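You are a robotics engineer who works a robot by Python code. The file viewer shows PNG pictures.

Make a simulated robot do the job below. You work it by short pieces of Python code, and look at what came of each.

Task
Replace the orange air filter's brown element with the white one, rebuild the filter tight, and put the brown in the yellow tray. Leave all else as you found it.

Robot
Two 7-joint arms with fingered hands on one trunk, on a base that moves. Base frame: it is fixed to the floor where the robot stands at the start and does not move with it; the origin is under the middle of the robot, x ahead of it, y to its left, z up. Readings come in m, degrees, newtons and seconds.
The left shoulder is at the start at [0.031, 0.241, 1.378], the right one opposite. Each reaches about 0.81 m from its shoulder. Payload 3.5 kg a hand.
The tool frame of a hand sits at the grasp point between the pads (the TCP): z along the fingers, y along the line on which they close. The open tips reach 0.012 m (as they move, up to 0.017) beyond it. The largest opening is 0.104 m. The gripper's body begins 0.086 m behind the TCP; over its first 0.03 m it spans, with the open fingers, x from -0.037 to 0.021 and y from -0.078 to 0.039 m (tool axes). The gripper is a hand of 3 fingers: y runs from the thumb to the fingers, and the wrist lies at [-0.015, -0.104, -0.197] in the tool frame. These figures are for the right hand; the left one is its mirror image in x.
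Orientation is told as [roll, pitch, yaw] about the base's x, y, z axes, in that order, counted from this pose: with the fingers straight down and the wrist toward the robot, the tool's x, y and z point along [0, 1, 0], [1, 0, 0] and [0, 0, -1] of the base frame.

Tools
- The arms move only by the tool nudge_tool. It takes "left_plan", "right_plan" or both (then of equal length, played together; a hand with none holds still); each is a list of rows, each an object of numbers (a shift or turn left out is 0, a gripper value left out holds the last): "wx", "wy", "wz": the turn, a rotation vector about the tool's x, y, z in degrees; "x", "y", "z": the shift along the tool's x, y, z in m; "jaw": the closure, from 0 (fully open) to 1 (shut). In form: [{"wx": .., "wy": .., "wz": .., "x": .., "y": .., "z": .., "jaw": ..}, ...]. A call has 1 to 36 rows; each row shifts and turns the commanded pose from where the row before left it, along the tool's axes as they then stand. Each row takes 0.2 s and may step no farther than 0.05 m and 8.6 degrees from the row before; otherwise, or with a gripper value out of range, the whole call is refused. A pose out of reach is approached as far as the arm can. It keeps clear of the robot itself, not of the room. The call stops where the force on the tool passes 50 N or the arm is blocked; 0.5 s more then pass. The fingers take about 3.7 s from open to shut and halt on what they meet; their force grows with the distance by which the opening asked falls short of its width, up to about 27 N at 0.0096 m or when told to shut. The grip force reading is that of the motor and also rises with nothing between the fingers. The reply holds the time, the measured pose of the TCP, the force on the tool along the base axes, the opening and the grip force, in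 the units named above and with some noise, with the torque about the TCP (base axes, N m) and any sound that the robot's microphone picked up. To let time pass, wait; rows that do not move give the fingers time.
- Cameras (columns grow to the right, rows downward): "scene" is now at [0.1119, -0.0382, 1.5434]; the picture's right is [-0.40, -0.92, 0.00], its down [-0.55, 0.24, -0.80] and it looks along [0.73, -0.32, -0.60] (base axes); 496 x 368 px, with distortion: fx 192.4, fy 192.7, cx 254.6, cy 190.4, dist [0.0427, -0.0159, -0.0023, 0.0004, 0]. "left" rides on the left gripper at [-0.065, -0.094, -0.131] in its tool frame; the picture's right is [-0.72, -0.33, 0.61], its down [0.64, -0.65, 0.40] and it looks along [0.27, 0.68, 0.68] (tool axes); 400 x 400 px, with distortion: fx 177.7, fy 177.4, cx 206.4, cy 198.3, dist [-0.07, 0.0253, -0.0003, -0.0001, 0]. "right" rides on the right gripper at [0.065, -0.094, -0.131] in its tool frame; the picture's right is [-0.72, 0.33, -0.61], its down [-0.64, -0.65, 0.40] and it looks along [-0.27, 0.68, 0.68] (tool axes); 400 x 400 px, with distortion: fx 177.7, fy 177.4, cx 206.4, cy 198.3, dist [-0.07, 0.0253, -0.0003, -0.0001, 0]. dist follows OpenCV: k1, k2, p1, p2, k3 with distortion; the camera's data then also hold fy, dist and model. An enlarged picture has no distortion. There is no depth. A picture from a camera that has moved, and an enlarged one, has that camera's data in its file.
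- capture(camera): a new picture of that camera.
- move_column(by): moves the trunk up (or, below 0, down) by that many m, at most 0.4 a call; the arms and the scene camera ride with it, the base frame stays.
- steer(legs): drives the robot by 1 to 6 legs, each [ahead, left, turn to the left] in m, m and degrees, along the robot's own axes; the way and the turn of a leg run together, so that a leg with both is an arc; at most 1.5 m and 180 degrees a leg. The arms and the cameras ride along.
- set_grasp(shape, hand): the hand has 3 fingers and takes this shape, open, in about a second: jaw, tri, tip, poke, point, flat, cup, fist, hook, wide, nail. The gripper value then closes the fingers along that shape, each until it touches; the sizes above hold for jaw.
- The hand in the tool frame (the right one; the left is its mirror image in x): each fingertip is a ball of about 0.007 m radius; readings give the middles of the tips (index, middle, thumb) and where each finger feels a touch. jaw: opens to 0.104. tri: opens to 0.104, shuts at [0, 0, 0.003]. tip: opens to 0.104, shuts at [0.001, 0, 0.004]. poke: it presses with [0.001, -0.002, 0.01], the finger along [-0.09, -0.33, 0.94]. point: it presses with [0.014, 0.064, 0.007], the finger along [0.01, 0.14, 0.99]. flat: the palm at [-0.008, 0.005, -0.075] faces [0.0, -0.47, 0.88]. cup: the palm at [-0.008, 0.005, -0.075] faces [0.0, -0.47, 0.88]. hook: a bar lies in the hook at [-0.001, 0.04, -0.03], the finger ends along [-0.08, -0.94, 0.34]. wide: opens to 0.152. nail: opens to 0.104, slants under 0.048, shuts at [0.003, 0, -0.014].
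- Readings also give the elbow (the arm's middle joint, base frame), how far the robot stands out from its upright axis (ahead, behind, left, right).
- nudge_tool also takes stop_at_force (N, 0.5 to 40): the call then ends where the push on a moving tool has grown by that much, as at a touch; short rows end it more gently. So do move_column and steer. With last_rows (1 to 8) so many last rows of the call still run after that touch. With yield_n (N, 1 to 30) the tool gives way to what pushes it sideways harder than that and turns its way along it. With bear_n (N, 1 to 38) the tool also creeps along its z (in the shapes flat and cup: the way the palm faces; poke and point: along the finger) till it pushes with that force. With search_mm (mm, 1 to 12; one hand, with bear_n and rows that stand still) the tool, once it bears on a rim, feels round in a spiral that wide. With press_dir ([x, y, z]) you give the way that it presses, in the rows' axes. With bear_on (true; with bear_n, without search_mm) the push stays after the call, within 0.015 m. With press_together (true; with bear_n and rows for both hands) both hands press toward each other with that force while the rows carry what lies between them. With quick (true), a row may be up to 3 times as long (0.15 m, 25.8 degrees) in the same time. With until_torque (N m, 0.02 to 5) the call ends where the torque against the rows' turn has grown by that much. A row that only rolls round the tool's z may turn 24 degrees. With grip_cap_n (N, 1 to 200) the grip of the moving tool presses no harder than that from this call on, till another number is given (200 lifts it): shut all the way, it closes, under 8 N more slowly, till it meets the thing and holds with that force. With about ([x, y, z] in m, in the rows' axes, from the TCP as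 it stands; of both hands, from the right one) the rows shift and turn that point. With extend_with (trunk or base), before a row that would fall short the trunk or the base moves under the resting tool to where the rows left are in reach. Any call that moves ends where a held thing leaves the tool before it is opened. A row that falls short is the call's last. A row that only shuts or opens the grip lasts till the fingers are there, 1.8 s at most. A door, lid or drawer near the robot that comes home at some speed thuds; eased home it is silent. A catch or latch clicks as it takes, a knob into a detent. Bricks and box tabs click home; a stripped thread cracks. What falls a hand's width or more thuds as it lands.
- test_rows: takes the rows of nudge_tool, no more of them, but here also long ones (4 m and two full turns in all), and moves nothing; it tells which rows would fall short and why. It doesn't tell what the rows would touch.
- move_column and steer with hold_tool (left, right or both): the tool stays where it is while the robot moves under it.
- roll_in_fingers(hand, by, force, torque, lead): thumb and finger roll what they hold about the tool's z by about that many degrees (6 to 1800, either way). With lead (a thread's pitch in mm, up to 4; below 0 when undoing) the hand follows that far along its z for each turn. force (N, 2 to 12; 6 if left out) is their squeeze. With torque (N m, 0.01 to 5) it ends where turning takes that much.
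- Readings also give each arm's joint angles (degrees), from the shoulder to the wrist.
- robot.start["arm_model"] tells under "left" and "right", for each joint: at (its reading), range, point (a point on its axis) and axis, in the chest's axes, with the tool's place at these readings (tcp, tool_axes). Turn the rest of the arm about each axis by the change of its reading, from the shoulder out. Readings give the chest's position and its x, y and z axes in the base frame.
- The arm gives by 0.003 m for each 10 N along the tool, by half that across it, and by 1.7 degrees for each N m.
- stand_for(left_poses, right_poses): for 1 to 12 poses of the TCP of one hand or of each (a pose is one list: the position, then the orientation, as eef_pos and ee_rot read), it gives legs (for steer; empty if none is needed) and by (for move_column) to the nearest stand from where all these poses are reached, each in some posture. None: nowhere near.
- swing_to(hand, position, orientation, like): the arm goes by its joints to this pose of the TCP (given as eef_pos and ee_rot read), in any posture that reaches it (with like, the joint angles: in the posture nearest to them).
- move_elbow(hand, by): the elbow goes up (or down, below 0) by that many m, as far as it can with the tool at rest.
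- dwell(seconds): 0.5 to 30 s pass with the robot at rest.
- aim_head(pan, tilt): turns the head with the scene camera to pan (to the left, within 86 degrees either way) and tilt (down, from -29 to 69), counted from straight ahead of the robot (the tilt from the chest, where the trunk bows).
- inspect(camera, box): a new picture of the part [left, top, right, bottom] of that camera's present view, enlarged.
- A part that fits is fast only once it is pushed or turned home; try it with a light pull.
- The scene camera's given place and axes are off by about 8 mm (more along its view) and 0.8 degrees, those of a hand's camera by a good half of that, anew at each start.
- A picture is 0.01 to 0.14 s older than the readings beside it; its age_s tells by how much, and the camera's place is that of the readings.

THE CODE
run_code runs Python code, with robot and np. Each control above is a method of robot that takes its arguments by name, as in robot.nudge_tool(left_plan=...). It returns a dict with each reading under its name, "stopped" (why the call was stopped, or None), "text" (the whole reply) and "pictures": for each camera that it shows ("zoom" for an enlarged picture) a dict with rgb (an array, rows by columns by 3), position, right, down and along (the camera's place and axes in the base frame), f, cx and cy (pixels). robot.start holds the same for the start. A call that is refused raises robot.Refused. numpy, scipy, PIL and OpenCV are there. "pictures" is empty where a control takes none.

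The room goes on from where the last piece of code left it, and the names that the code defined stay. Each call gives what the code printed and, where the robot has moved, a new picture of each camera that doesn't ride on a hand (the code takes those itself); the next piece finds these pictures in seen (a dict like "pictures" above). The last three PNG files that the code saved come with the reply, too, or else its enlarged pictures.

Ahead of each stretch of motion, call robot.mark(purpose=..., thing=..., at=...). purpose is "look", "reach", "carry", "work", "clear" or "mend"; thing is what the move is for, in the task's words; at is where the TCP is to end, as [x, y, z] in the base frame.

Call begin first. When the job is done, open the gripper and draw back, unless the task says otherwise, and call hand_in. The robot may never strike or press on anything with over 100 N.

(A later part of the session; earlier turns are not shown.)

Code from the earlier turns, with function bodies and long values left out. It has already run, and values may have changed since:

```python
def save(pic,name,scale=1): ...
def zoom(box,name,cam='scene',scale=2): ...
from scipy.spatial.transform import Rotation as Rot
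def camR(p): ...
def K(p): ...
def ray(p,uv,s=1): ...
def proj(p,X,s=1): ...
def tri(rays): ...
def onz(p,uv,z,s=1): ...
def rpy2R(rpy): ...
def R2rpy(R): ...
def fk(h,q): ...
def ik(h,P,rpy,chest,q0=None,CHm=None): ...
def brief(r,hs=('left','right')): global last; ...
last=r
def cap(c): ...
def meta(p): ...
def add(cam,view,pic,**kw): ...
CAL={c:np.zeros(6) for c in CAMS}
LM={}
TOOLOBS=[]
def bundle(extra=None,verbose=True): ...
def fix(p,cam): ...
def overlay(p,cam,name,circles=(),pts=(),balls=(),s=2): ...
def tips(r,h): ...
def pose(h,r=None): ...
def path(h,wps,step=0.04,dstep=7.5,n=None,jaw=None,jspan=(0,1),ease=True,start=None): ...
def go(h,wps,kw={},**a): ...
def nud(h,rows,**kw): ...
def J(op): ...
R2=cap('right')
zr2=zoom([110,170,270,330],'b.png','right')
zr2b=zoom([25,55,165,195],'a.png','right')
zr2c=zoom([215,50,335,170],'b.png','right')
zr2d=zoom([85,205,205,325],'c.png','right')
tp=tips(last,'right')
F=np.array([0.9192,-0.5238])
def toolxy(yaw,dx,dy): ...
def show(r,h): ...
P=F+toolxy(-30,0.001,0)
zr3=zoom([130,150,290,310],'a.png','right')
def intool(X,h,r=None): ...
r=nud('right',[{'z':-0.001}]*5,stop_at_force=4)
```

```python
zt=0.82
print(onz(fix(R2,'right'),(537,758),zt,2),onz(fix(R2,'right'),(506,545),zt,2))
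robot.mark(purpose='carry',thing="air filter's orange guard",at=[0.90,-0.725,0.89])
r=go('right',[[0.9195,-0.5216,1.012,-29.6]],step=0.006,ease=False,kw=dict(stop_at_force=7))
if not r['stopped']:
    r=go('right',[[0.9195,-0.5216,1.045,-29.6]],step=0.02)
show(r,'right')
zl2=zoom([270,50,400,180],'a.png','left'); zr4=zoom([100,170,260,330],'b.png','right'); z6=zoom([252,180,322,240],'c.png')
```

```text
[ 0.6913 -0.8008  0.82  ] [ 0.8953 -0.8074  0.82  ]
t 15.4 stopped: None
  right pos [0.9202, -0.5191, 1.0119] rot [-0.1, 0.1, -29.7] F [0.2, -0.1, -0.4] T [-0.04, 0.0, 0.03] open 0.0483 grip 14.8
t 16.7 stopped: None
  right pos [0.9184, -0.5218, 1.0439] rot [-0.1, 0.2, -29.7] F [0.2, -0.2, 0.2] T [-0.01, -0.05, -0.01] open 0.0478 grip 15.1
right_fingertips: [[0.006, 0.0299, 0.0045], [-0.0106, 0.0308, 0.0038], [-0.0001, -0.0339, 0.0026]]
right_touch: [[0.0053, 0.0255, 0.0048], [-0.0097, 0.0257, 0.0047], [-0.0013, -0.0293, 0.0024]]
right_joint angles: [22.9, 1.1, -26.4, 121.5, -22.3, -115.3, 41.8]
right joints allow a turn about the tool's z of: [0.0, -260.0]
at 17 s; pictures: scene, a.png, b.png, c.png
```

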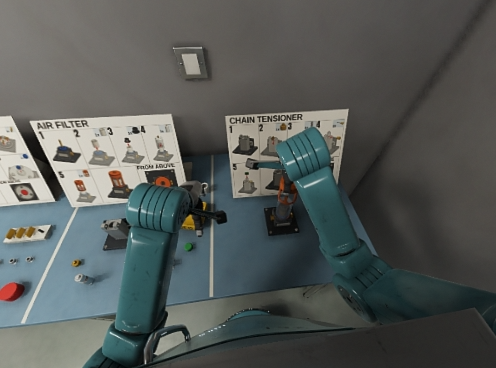

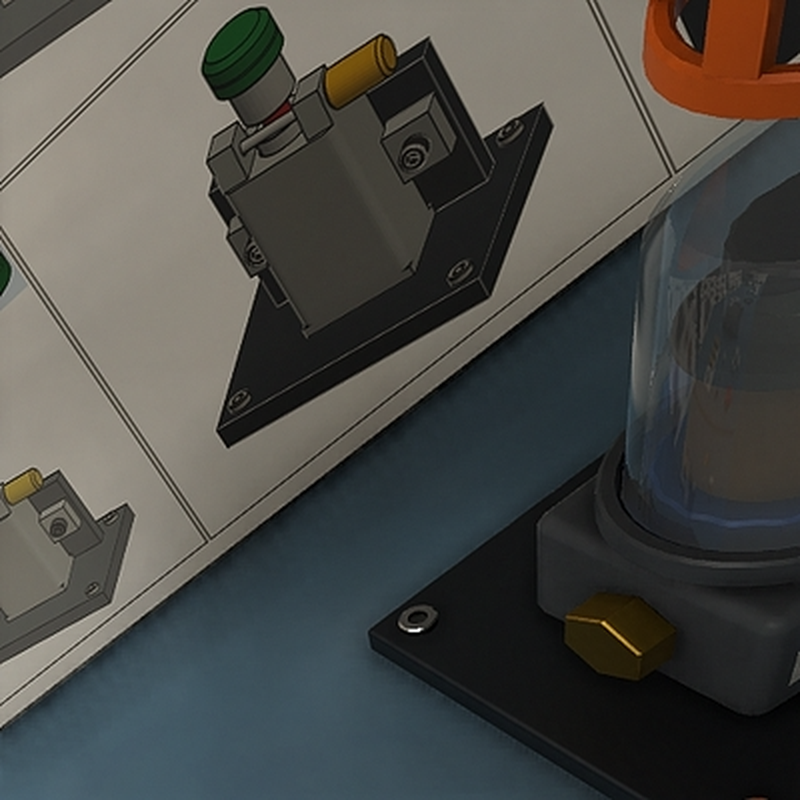

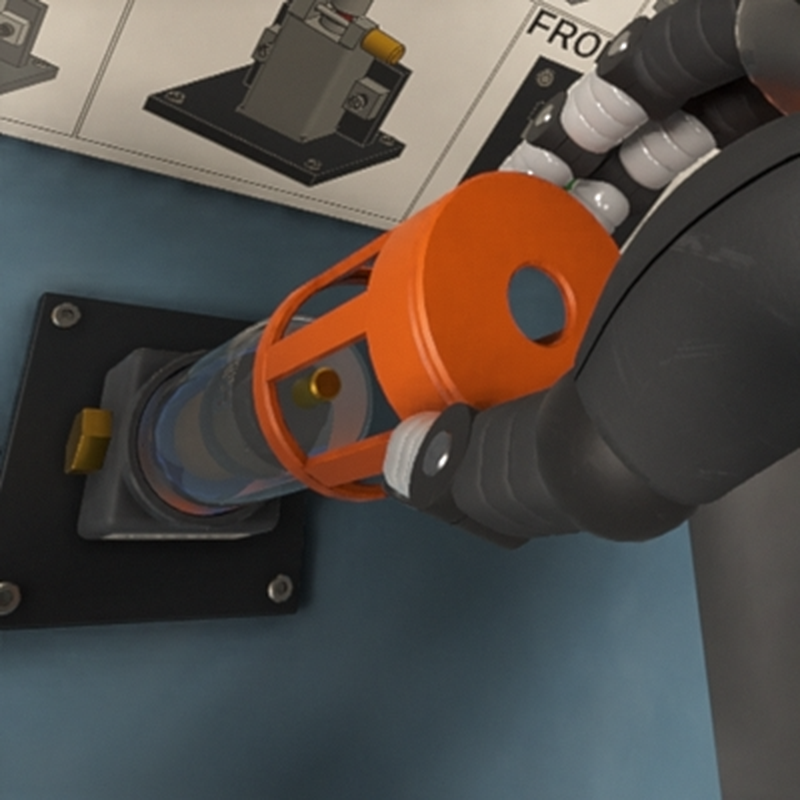

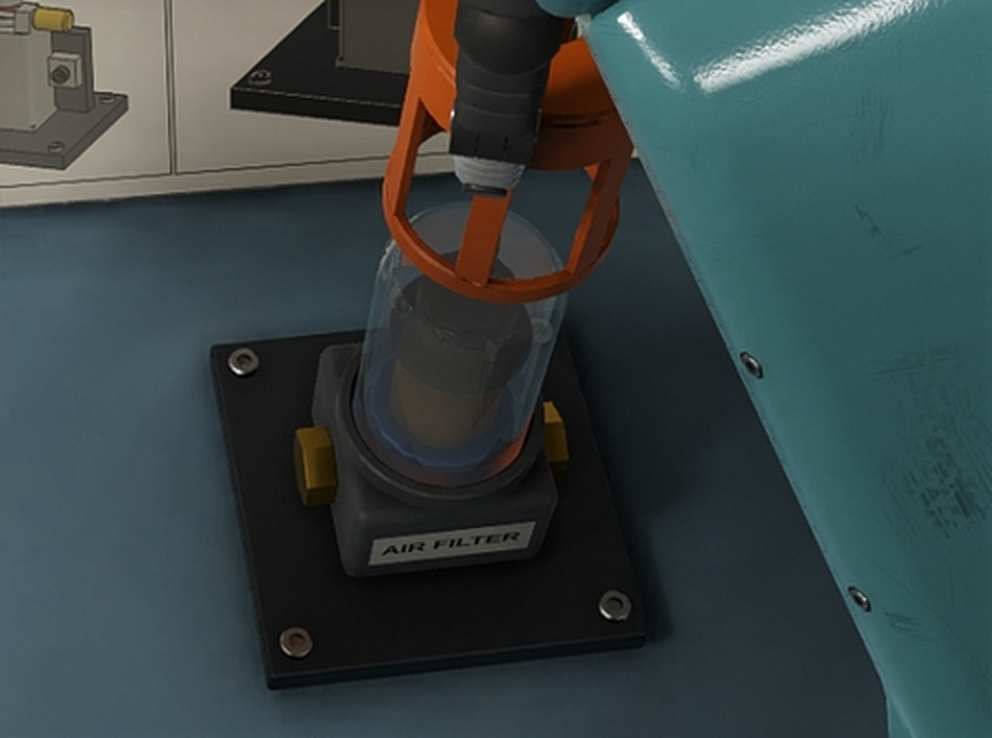

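```python
GUARD_UP=last
CMD={h:(pose(h)[0],rpy2R(pose(h)[1])) for h in ('left','right')}
def track(h,rows,r):
    p,Rm=CMD[h]
    for w in rows:
        p=p+Rm@[w.get(k,0) for k in 'xyz']; Rm=Rm@Rot.from_rotvec(np.radians([w.get(k,0) for k in ('wx','wy','wz')])).as_matrix()
    if r['stopped']: p,Rm=pose(h,r)[0],rpy2R(pose(h,r)[1])
    CMD[h]=(p,Rm); print('   meas-sum',pose(h,r)[0]-p,np.round(pose(h,r)[1]-R2rpy(Rm),1))
def nud(h,rows,**kw):
    r=robot.nudge_tool(**{h+'_plan':rows},**kw); brief(r,[h]); track(h,rows,r)
    if 'sound' in r['text']: print([l for l in r['text'].split('\n') if 'sound' in l])
    return r
def go(h,wps,kw={},**a): return nud(h,path(h,wps,**a),**kw)
r=go('right',[[0.912,-0.60,1.035,-22],[0.901,-0.715,0.96,-11],[0.90,-0.725,0.898,-10]])
r=nud('right',[{'z':0.002}]*9,stop_at_force=2.5); show(r,'right')
zr5=zoom([100,170,260,330],'b.png','right'); z7=zoom([252,188,312,240],'c.png'); zr5b=zoom([0,60,160,220],'a.png','right')
```

```text
t 18.9 stopped: None
  right pos [0.9017, -0.7258, 0.8983] rot [0.0, -0.4, -10.1] F [0.0, 0.2, -1.2] T [-0.02, 0.01, 0.01] open 0.0478 grip 15.1
   meas-sum [ 0.0017 -0.0008  0.0003] [ 0.  -0.4 -0.1]
t 21.2 stopped: stopped in row 9 (right hand): the force on the tool changed by as much as was asked; the commanded pose now lies on the row's line, as far along as the tool got
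  right pos [0.9024, -0.725, 0.8842] rot [-0.1, -0.4, -10.1] F [-0.2, -0.2, 1.4] T [-0.01, -0.02, -0.03] open 0.0474 grip 15.3
   meas-sum [0. 0. 0.] [0. 0. 0.]
right_fingertips: [[0.006, 0.0299, 0.0045], [-0.0115, 0.0303, 0.004], [0.0013, -0.0342, 0.0021]]
right_touch: [[0.005, 0.026, 0.0036], [-0.0086, 0.0258, 0.003], [0.0013, -0.0299, 0.0029]]
right_joint angles: [-3.5, 23.8, 4.0, 108.1, 15.6, -65.4, 14.6]
right joints allow a turn about the tool's z of: [200.0, -200.0]
stopped in row 9 (right hand): the force on the tool changed by as much as was asked; the commanded pose now lies on the row's line, as far along as the tool got
at 21 s; pictures: scene, b.png, c.png, a.png
```

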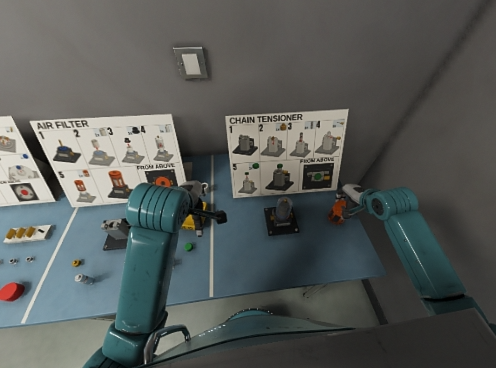

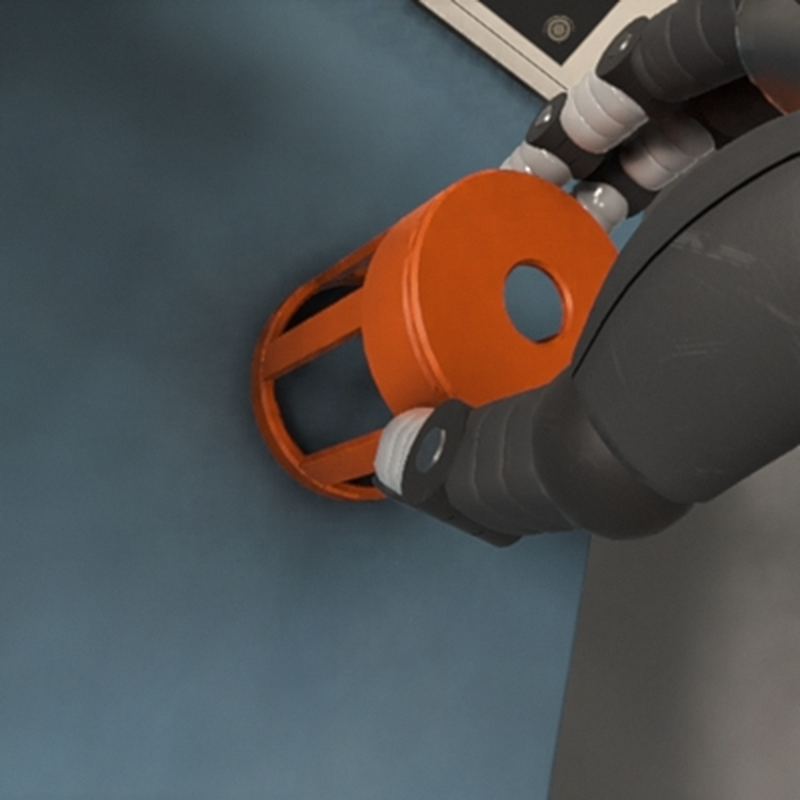

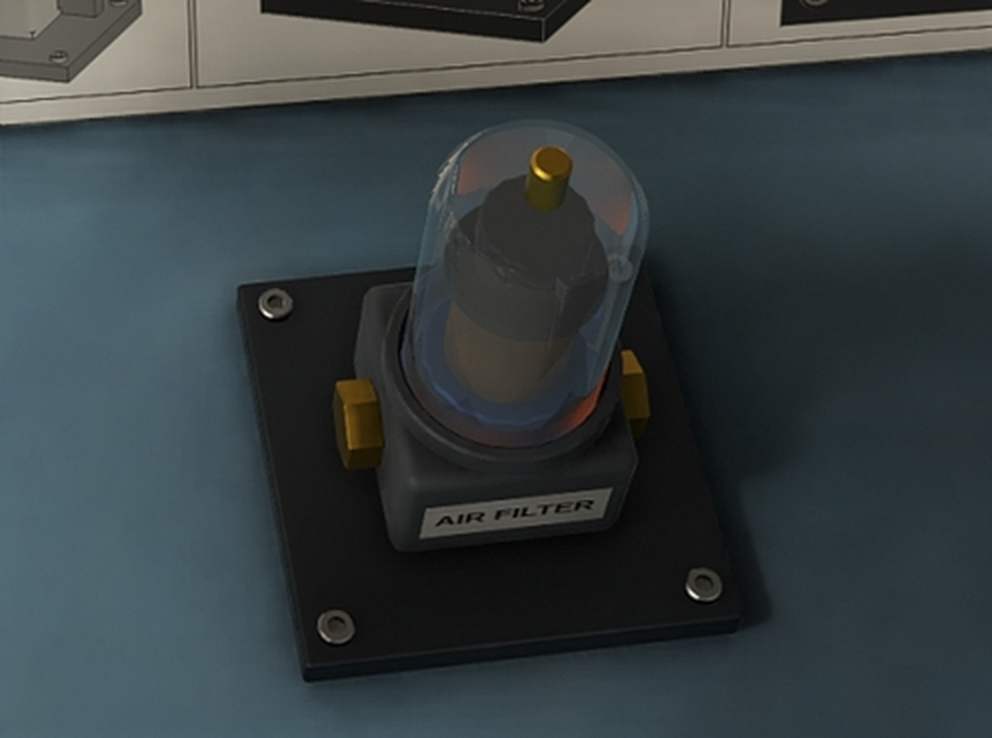

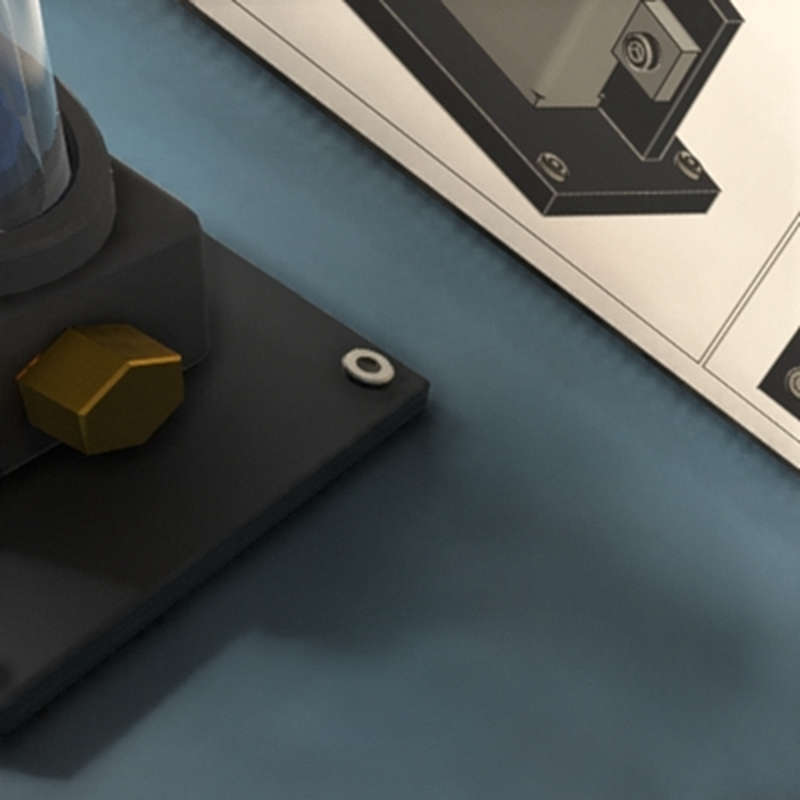

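```python
GUARD_SET=last
add('right','R5',zr5b,sBR=(368,365))
add('right','R4',zr4,sBL=(66,314),sFR=(280,588),nip=(325,384))
add('scene','S5',z7,sBL=(275,303),sFL=(336,626),sFR=(704,584),nip=(551,162))
bundle(verbose=False); print(LM['hole'],LM['nip'],LM['sFL'],CAL['right'])
Fc=LM['hole'][:2]
cs=[([*Fc,0.938],0.023),([*Fc,0.944],0.018),([*Fc,0.873],0.023),([*Fc,0.873],0.028),([*Fc,0.928],0.012),([*Fc,0.911],0.018)]
overlay(z7,'scene','a.png',cs); overlay(zl2,'left','b.png',cs); overlay(zr5b,'right','c.png',cs)
```

```text
[ 0.9184 -0.5239  0.9494] [ 0.9188 -0.5238  0.9592] [ 0.8738 -0.4765  0.8317] [ 0.0036  0.0004 -0.0017 -0.0037 -0.0032 -0.0039]
at 21 s; pictures: a.png, b.png, c.png
```

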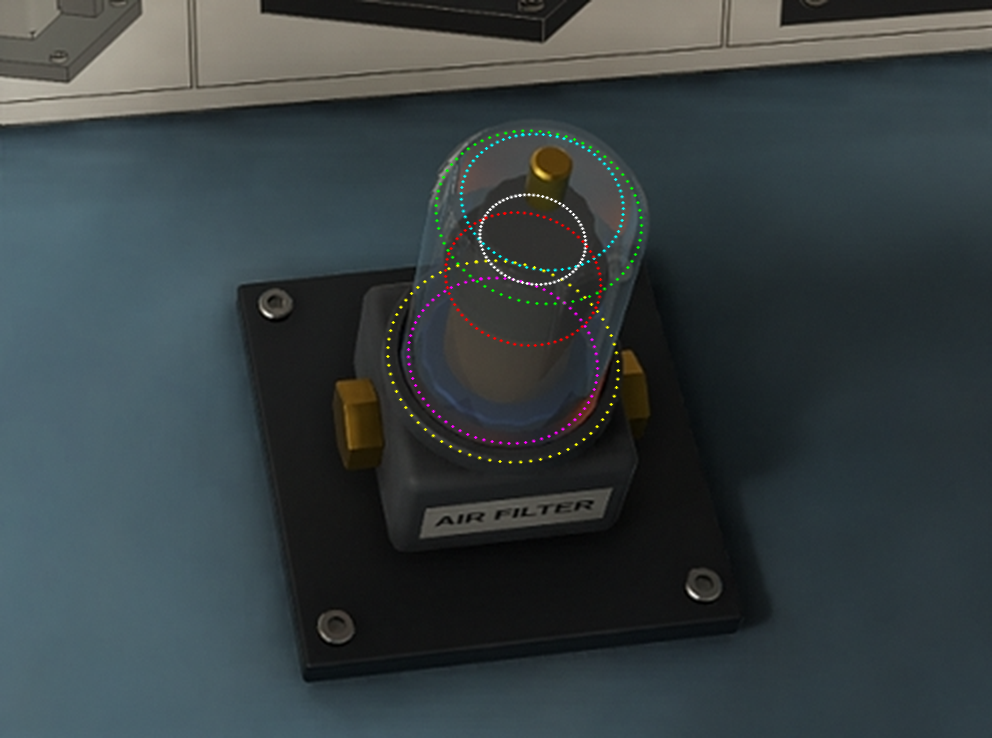

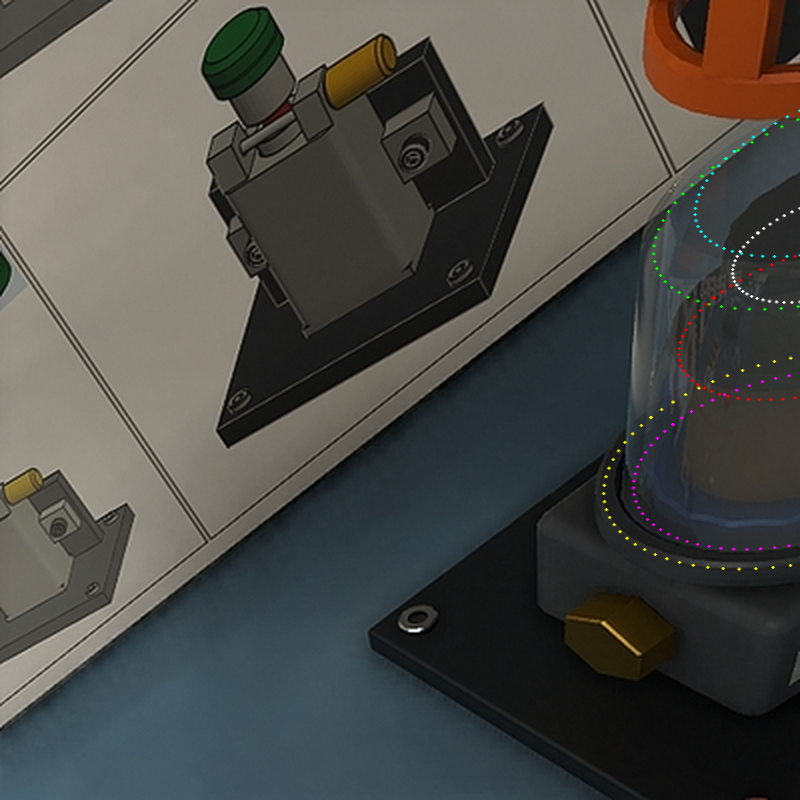

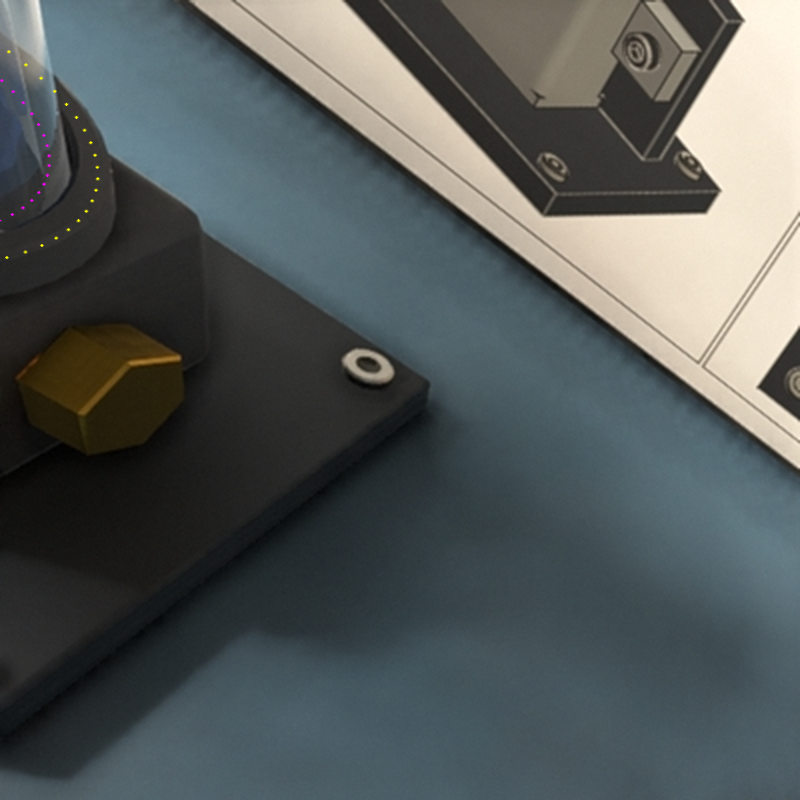

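```python
F=np.array([0.9184,-0.5235])
robot.mark(purpose='clear',thing="air filter's orange guard",at=[0.902,-0.722,0.925])
r=nud('right',[{'jaw':J(0.076)}])
zg=zoom([130,180,250,300],'c.png','right')
P=F+toolxy(-30,0.0015,0)
robot.mark(purpose='reach',thing="air filter's clear bowl",at=[P[0],P[1],0.93])
r=go('right',[[0.9024,-0.724,0.922,-10],[0.914,-0.60,0.982,-24],[P[0],P[1]-0.004,0.978,-30],[P[0],P[1],0.962,-30]])
r=go('right',[[P[0],P[1],0.930,-30]],step=0.02)
zr6=zoom([130,170,270,310],'a.png','right')
```

```text
t 22.6 stopped: None
  right pos [0.9023, -0.725, 0.8838] rot [-0.1, -0.4, -10.1] F [-0.2, 0.6, 0.1] T [-0.02, -0.02, -0.03] open 0.0785 grip 0.1
   meas-sum [-0.0001  0.     -0.0004] [0. 0. 0.]
t 24.8 stopped: None
  right pos [0.9158, -0.5218, 0.9622] rot [0.0, -0.1, -29.7] F [0.5, -0.5, 0.3] T [0.0, 0.01, -0.03] open 0.0786 grip 0.0
   meas-sum [-0.0035  0.0004 -0.0002] [ 0.  -0.1  0.3]
t 26.0 stopped: None
  right pos [0.921, -0.5232, 0.929] rot [0.0, 0.3, -30.1] F [0.4, -0.4, 0.5] T [-0.03, -0.01, 0.02] open 0.0786 grip 0.0
   meas-sum [-0.0015 -0.0006 -0.0012] [0.  0.2 0.2]
at 26 s; pictures: scene, c.png, a.png
```

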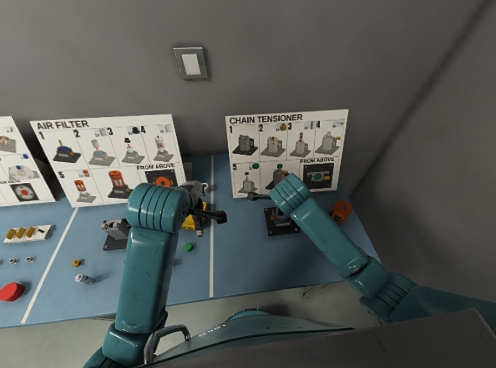

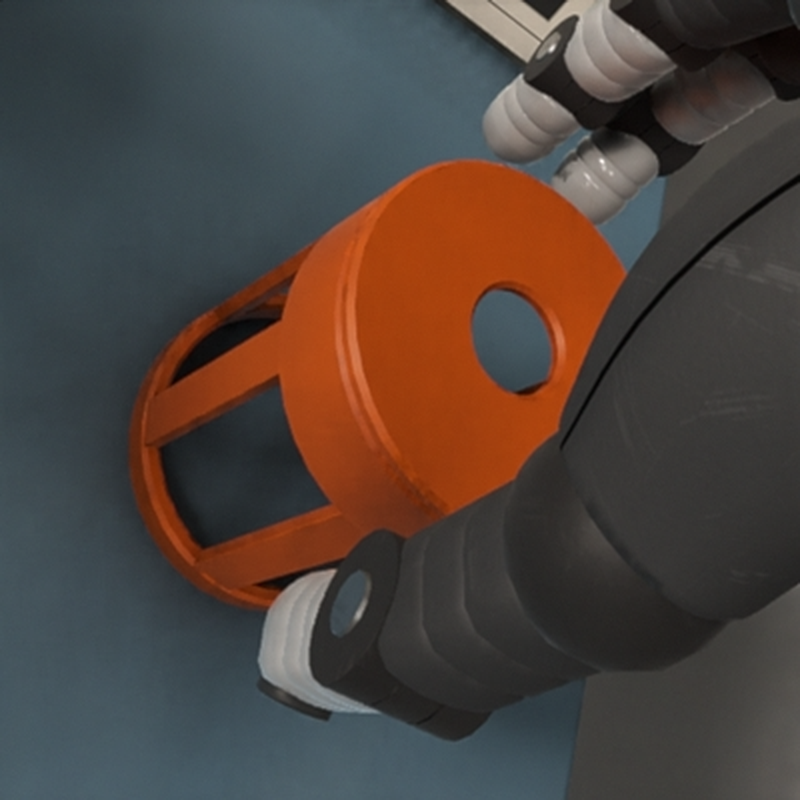

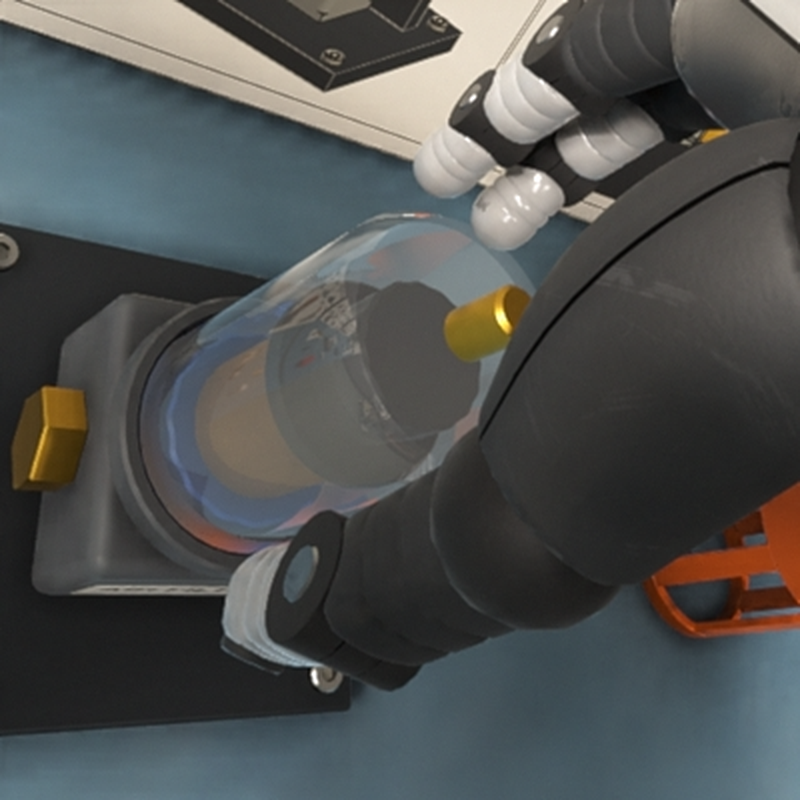

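```python
r=nud('right',[{'jaw':1.0,'y':-0.0007}],grip_cap_n=18); show(r,'right'); GRIP_B=r
zr7=zoom([130,170,270,310],'a.png','right'); zl3=zoom([320,80,400,160],'c.png','left')
robot.mark(purpose='work',thing="air filter's clear bowl",at=[0.920,-0.523,0.934])
r=nud('right',[{'z':-0.001}]*5,stop_at_force=5); show(r,'right')
zl4=zoom([320,80,400,160],'b.png','left')
```

```text
t 28.3 stopped: None
  right pos [0.9212, -0.523, 0.9291] rot [0.0, 0.3, -30.1] F [2.4, -1.1, 0.3] T [-0.02, -0.02, 0.0] open 0.0397 grip 18.0
   meas-sum [-0.0007 -0.0008 -0.0011] [0.  0.2 0.2]
right_fingertips: [[0.0064, 0.0247, 0.0037], [-0.0109, 0.0253, 0.0048], [-0.0001, -0.0311, 0.003]]
right_touch: [[0.005, 0.0207, 0.004], [-0.0091, 0.0213, 0.0043], [-0.0006, -0.0256, 0.0037]]
right_joint angles: [15.5, 9.9, -33.1, 109.5, -17.4, -97.0, 58.3]
right joints allow a turn about the tool's z of: [40.0, -250.0]
t 29.6 stopped: stopped in row 4 (right hand): the force on the tool changed by as much as was asked; the commanded pose now lies on the row's line, as far along as the tool got
  right pos [0.921, -0.5234, 0.9293] rot [0.0, 0.2, -30.1] F [3.5, -0.3, 0.1] T [0.0, -0.04, -0.04] open 0.0383 grip 17.9
   meas-sum [0. 0. 0.] [ 0. -0.  0.]
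right_fingertips: [[0.0064, 0.0247, 0.0037], [-0.0109, 0.0253, 0.0048], [-0.0001, -0.0311, 0.003]]
right_touch: [[0.0041, 0.0206, 0.004], [-0.0089, 0.0204, 0.0038], [0.0, -0.0258, 0.0032]]
right_joint angles: [15.4, 9.9, -33.1, 109.6, -17.5, -97.0, 58.3]
right joints allow a turn about the tool's z of: [40.0, -250.0]
stopped in row 4 (right hand): the force on the tool changed by as much as was asked; the commanded pose now lies on the row's line, as far along as the tool got
at 30 s; pictures: scene, a.png, c.png, b.png
```

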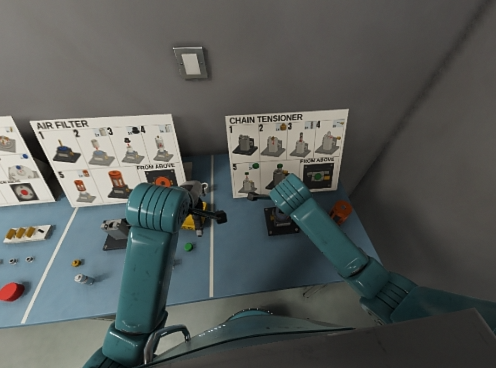

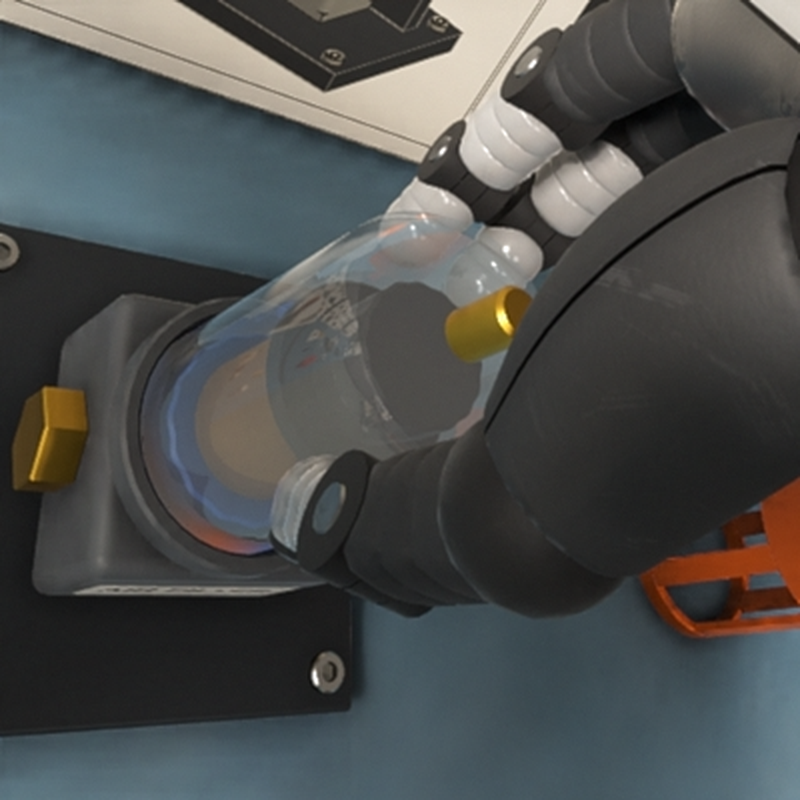

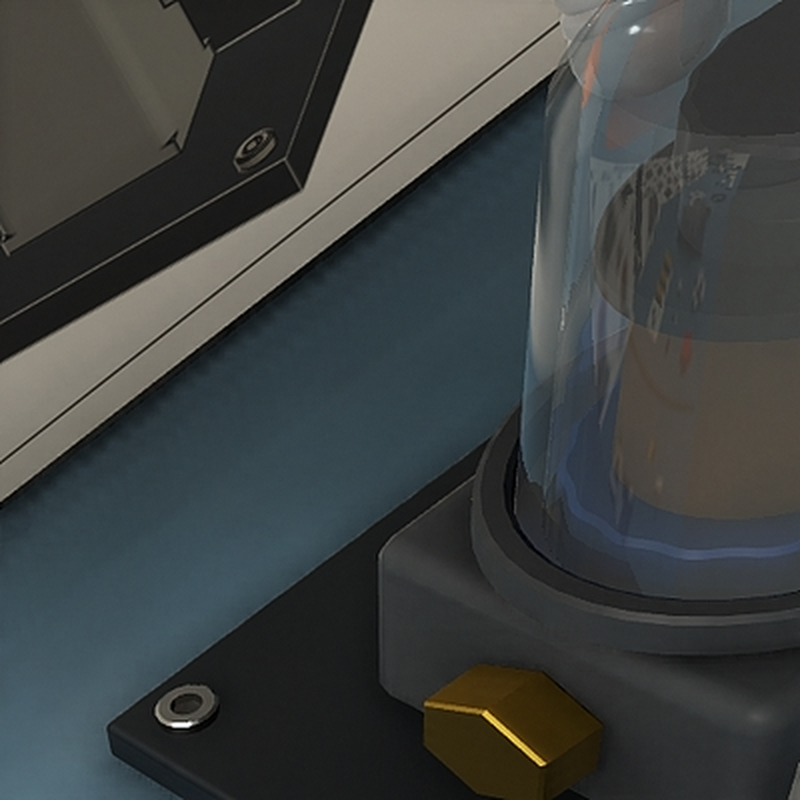

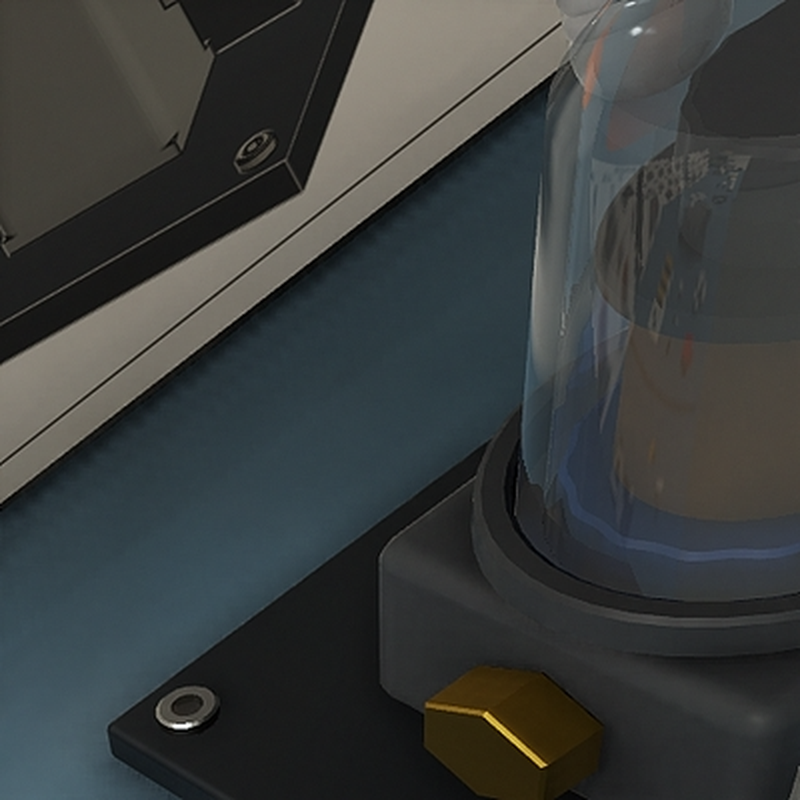

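```python
AB=[-0.0018,-0.0022,0]
robot.mark(purpose='work',thing="air filter's clear bowl",at=[0.920,-0.523,0.931])
r=nud('right',[{'wz':-2},{'wz':-3},{'wz':-4}]+[{'wz':-6}]*6,about=AB,until_torque=1.0); show(r,'right')
zr8=zoom([130,170,270,310],'a.png','right'); zl5=zoom([320,80,400,160],'b.png','left')
```

```text
t 31.8 stopped: None
  right pos [0.9202, -0.52, 0.9312] rot [0.5, 0.2, 14.8] F [3.7, 1.4, -0.8] T [0.0, -0.04, -0.03] open 0.0372 grip 18.2
   meas-sum [-0.0008  0.0034  0.0019] [ 0.4  0.1 -0.1]
right_fingertips: [[0.0063, 0.024, 0.004], [-0.0108, 0.0244, 0.0052], [-0.0018, -0.0317, 0.0031]]
right_touch: [[0.0058, 0.0204, 0.0034], [-0.0091, 0.0207, 0.0046], [-0.0016, -0.0258, 0.0034]]
right_joint angles: [17.3, 28.8, -34.2, 114.1, 17.1, -74.0, 27.3]
right joints allow a turn about the tool's z of: [90.0, -210.0]
at 32 s; pictures: scene, a.png, b.png
```

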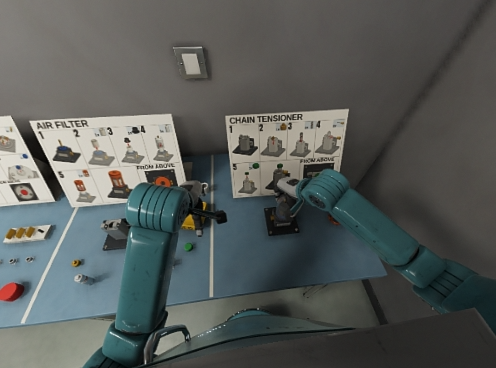

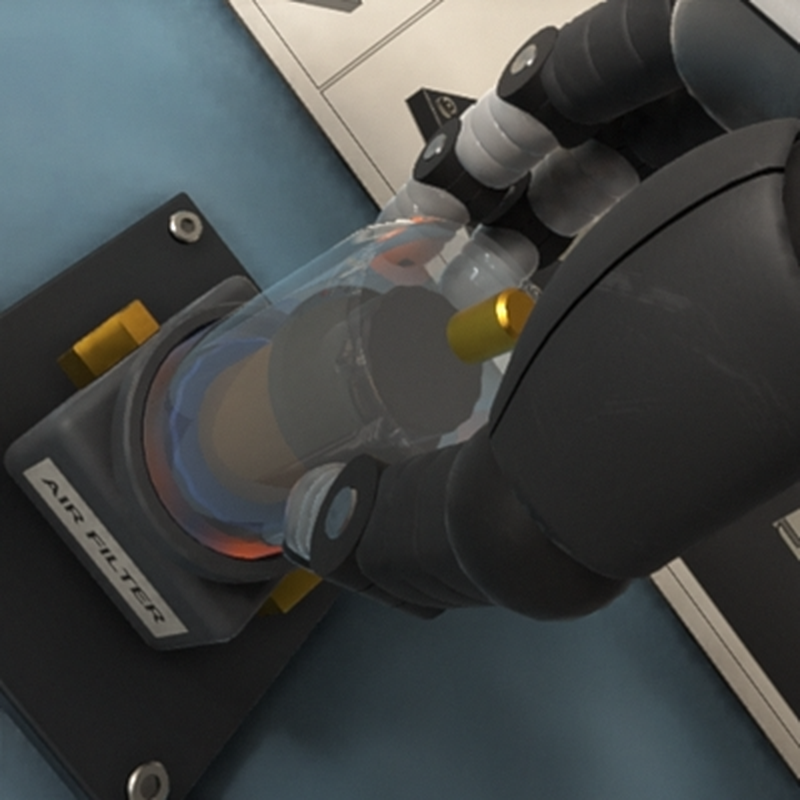

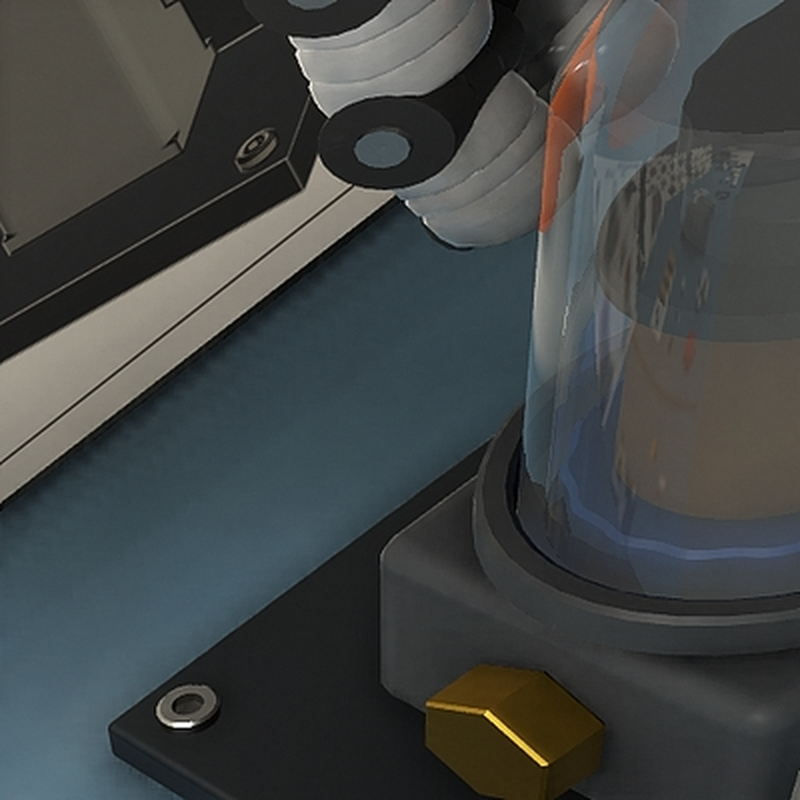

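```python
r=nud('right',[{'z':-0.001,'y':-0.0002}]*2+[{'z':-0.001}]*5,stop_at_force=5); show(r,'right')
zr9=zoom([130,170,270,310],'a.png','right'); zl6=zoom([320,80,400,160],'b.png','left')
```

```text
t 33.1 stopped: stopped in row 4 (right hand): the force on the tool changed by as much as was asked; the commanded pose now lies on the row's line, as far along as the tool got
  right pos [0.9202, -0.5202, 0.9311] rot [0.5, 0.1, 14.9] F [4.8, 0.7, 0.5] T [-0.02, -0.04, 0.05] open 0.0372 grip 17.8
   meas-sum [0. 0. 0.] [-0. -0.  0.]
right_fingertips: [[0.0063, 0.024, 0.004], [-0.0108, 0.0244, 0.0052], [-0.0013, -0.0315, 0.003]]
right_touch: [[0.0052, 0.0199, 0.0037], [-0.009, 0.0219, 0.0053], [-0.0017, -0.0257, 0.0031]]
right_joint angles: [17.3, 28.8, -34.2, 114.1, 17.2, -73.9, 27.1]
right joints allow a turn about the tool's z of: [90.0, -210.0]
stopped in row 4 (right hand): the force on the tool changed by as much as was asked; the commanded pose now lies on the row's line, as far along as the tool got
at 33 s; pictures: scene, a.png, b.png
```

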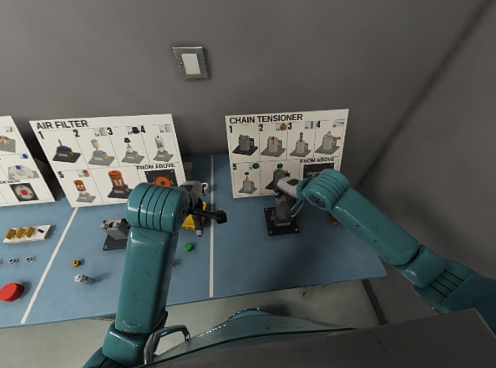

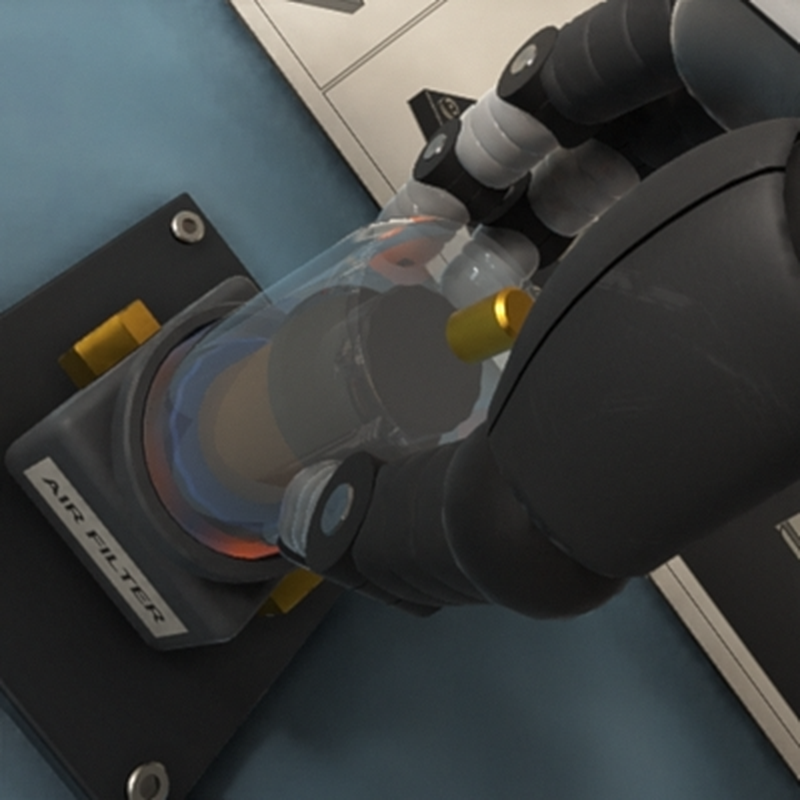

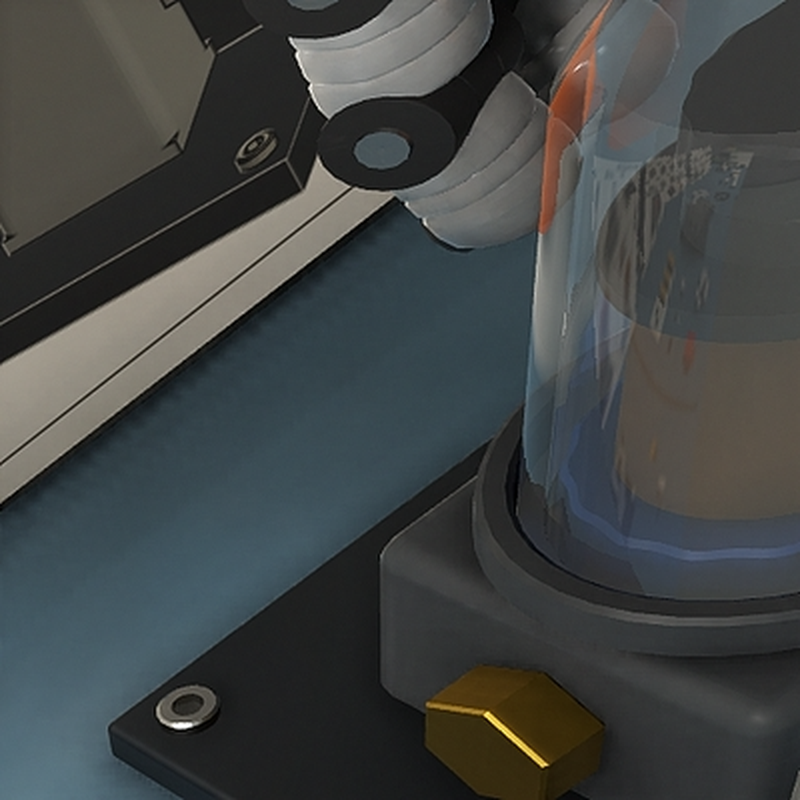

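```python
def turnrows(deg,rate=15):
    # deg: yaw change (+ = anticlockwise from above)
    n=int(np.ceil(abs(deg)/rate+1)); w=np.ones(n); w[0]=w[-1]=0.5
    return [{'wz':float(-deg*k/w.sum())} for k in w]
BOWL_TURN=45
r=nud('right',turnrows(135),about=[-0.002,-0.0025,0],bear_n=2.5,press_dir=[0,0,-1]); show(r,'right'); BOWL_TURN+=135
zr10=zoom([130,170,270,310],'a.png','right'); zoom([252,188,312,240],'b.png')
```

```text
t 35.6 stopped: None
  right pos [0.9144, -0.524, 0.9318] rot [-0.3, -0.2, 149.9] F [2.9, 1.6, -2.1] T [-0.03, -0.05, 0.03] open 0.0372 grip 17.6
   meas-sum [-0.0058 -0.0038  0.0007] [-0.   0.2 -0. ]
right_fingertips: [[0.0047, 0.0243, 0.0039], [-0.0121, 0.0235, 0.0046], [0.0012, -0.0315, 0.003]]
right_touch: [[0.004, 0.0193, 0.0034], [-0.0083, 0.0189, 0.0043], [0.0018, -0.0285, 0.0033]]
right_joint angles: [56.5, 20.3, -58.9, 59.9, 86.0, -103.4, -116.2]
right joints allow a turn about the tool's z of: [220.0, -80.0]
at 36 s; pictures: scene, a.png, b.png
```

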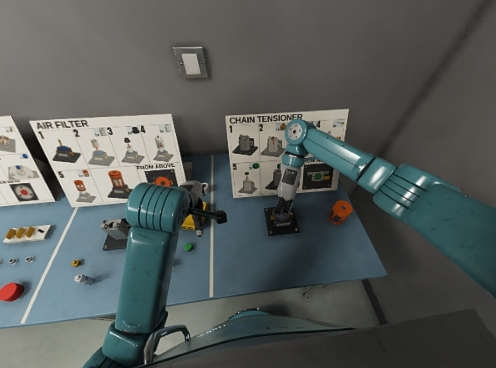

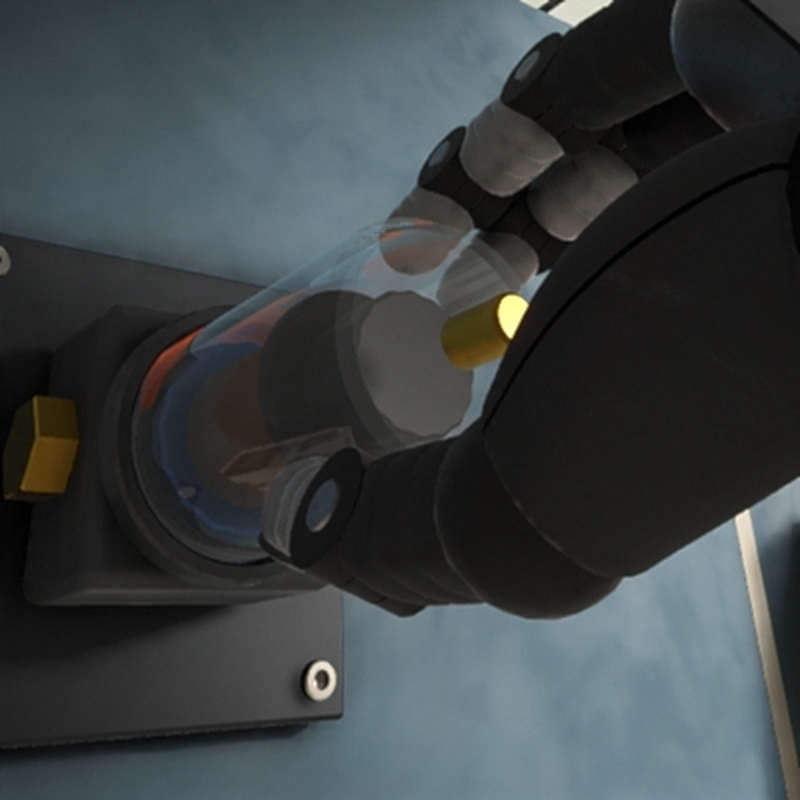

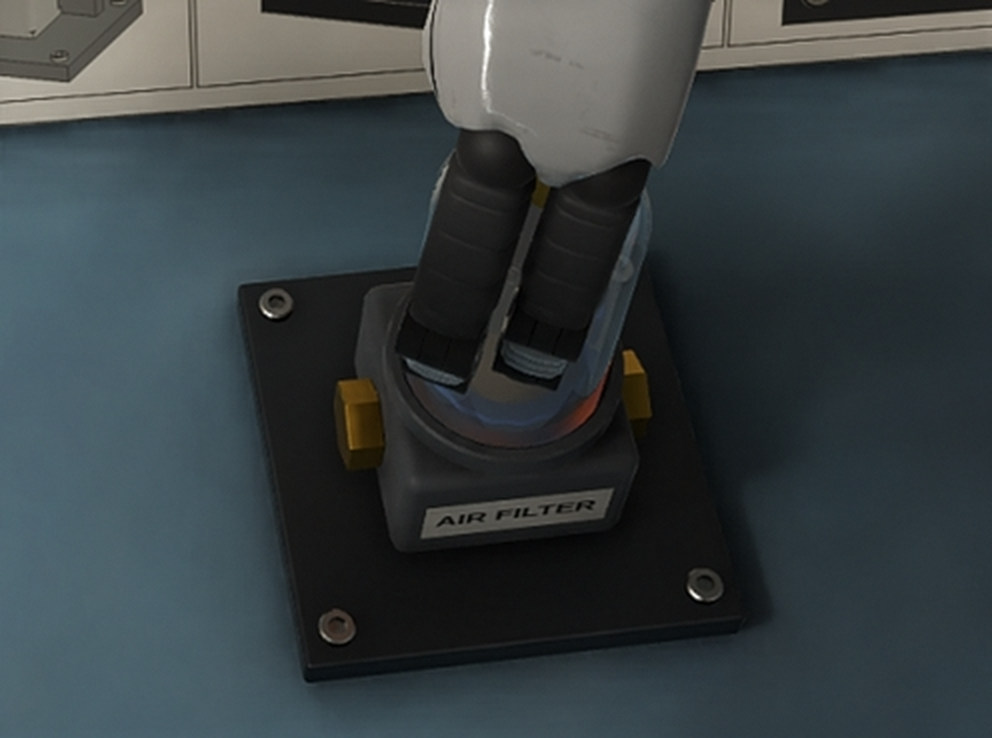

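```python
add('right','R7',zr7,sFR=(328,672)); add('right','R10',zr10,sBL=(320,680))
bundle(verbose=False); print(LM['hole'],CAL['right'])
for z,uv,nb in ((zr7,(424,356),(466,335)),(zr10,(416,365),(463,343))):
    q=fix(z,'right'); print(onz(q,uv,0.932,2),onz(q,nb,0.945,2))
print(tri([ray(fix(zr7,'right'),(424,356),2),ray(fix(zr10,'right'),(416,365),2)]))
zr10b=zoom([100,170,250,320],'a.png','right')
```

```text
[ 0.9188 -0.5233  0.9499] [ 0.0032 -0.0002 -0.0019 -0.0038 -0.0028 -0.0022]
[ 0.9199 -0.5274  0.932 ] [ 0.9199 -0.5263  0.945 ]
[ 0.9182 -0.5195  0.932 ] [ 0.9179 -0.5194  0.945 ]
(array([ 0.919 , -0.5235,  0.9365]), [0.0009, 0.0009])
at 36 s; pictures: a.png
```

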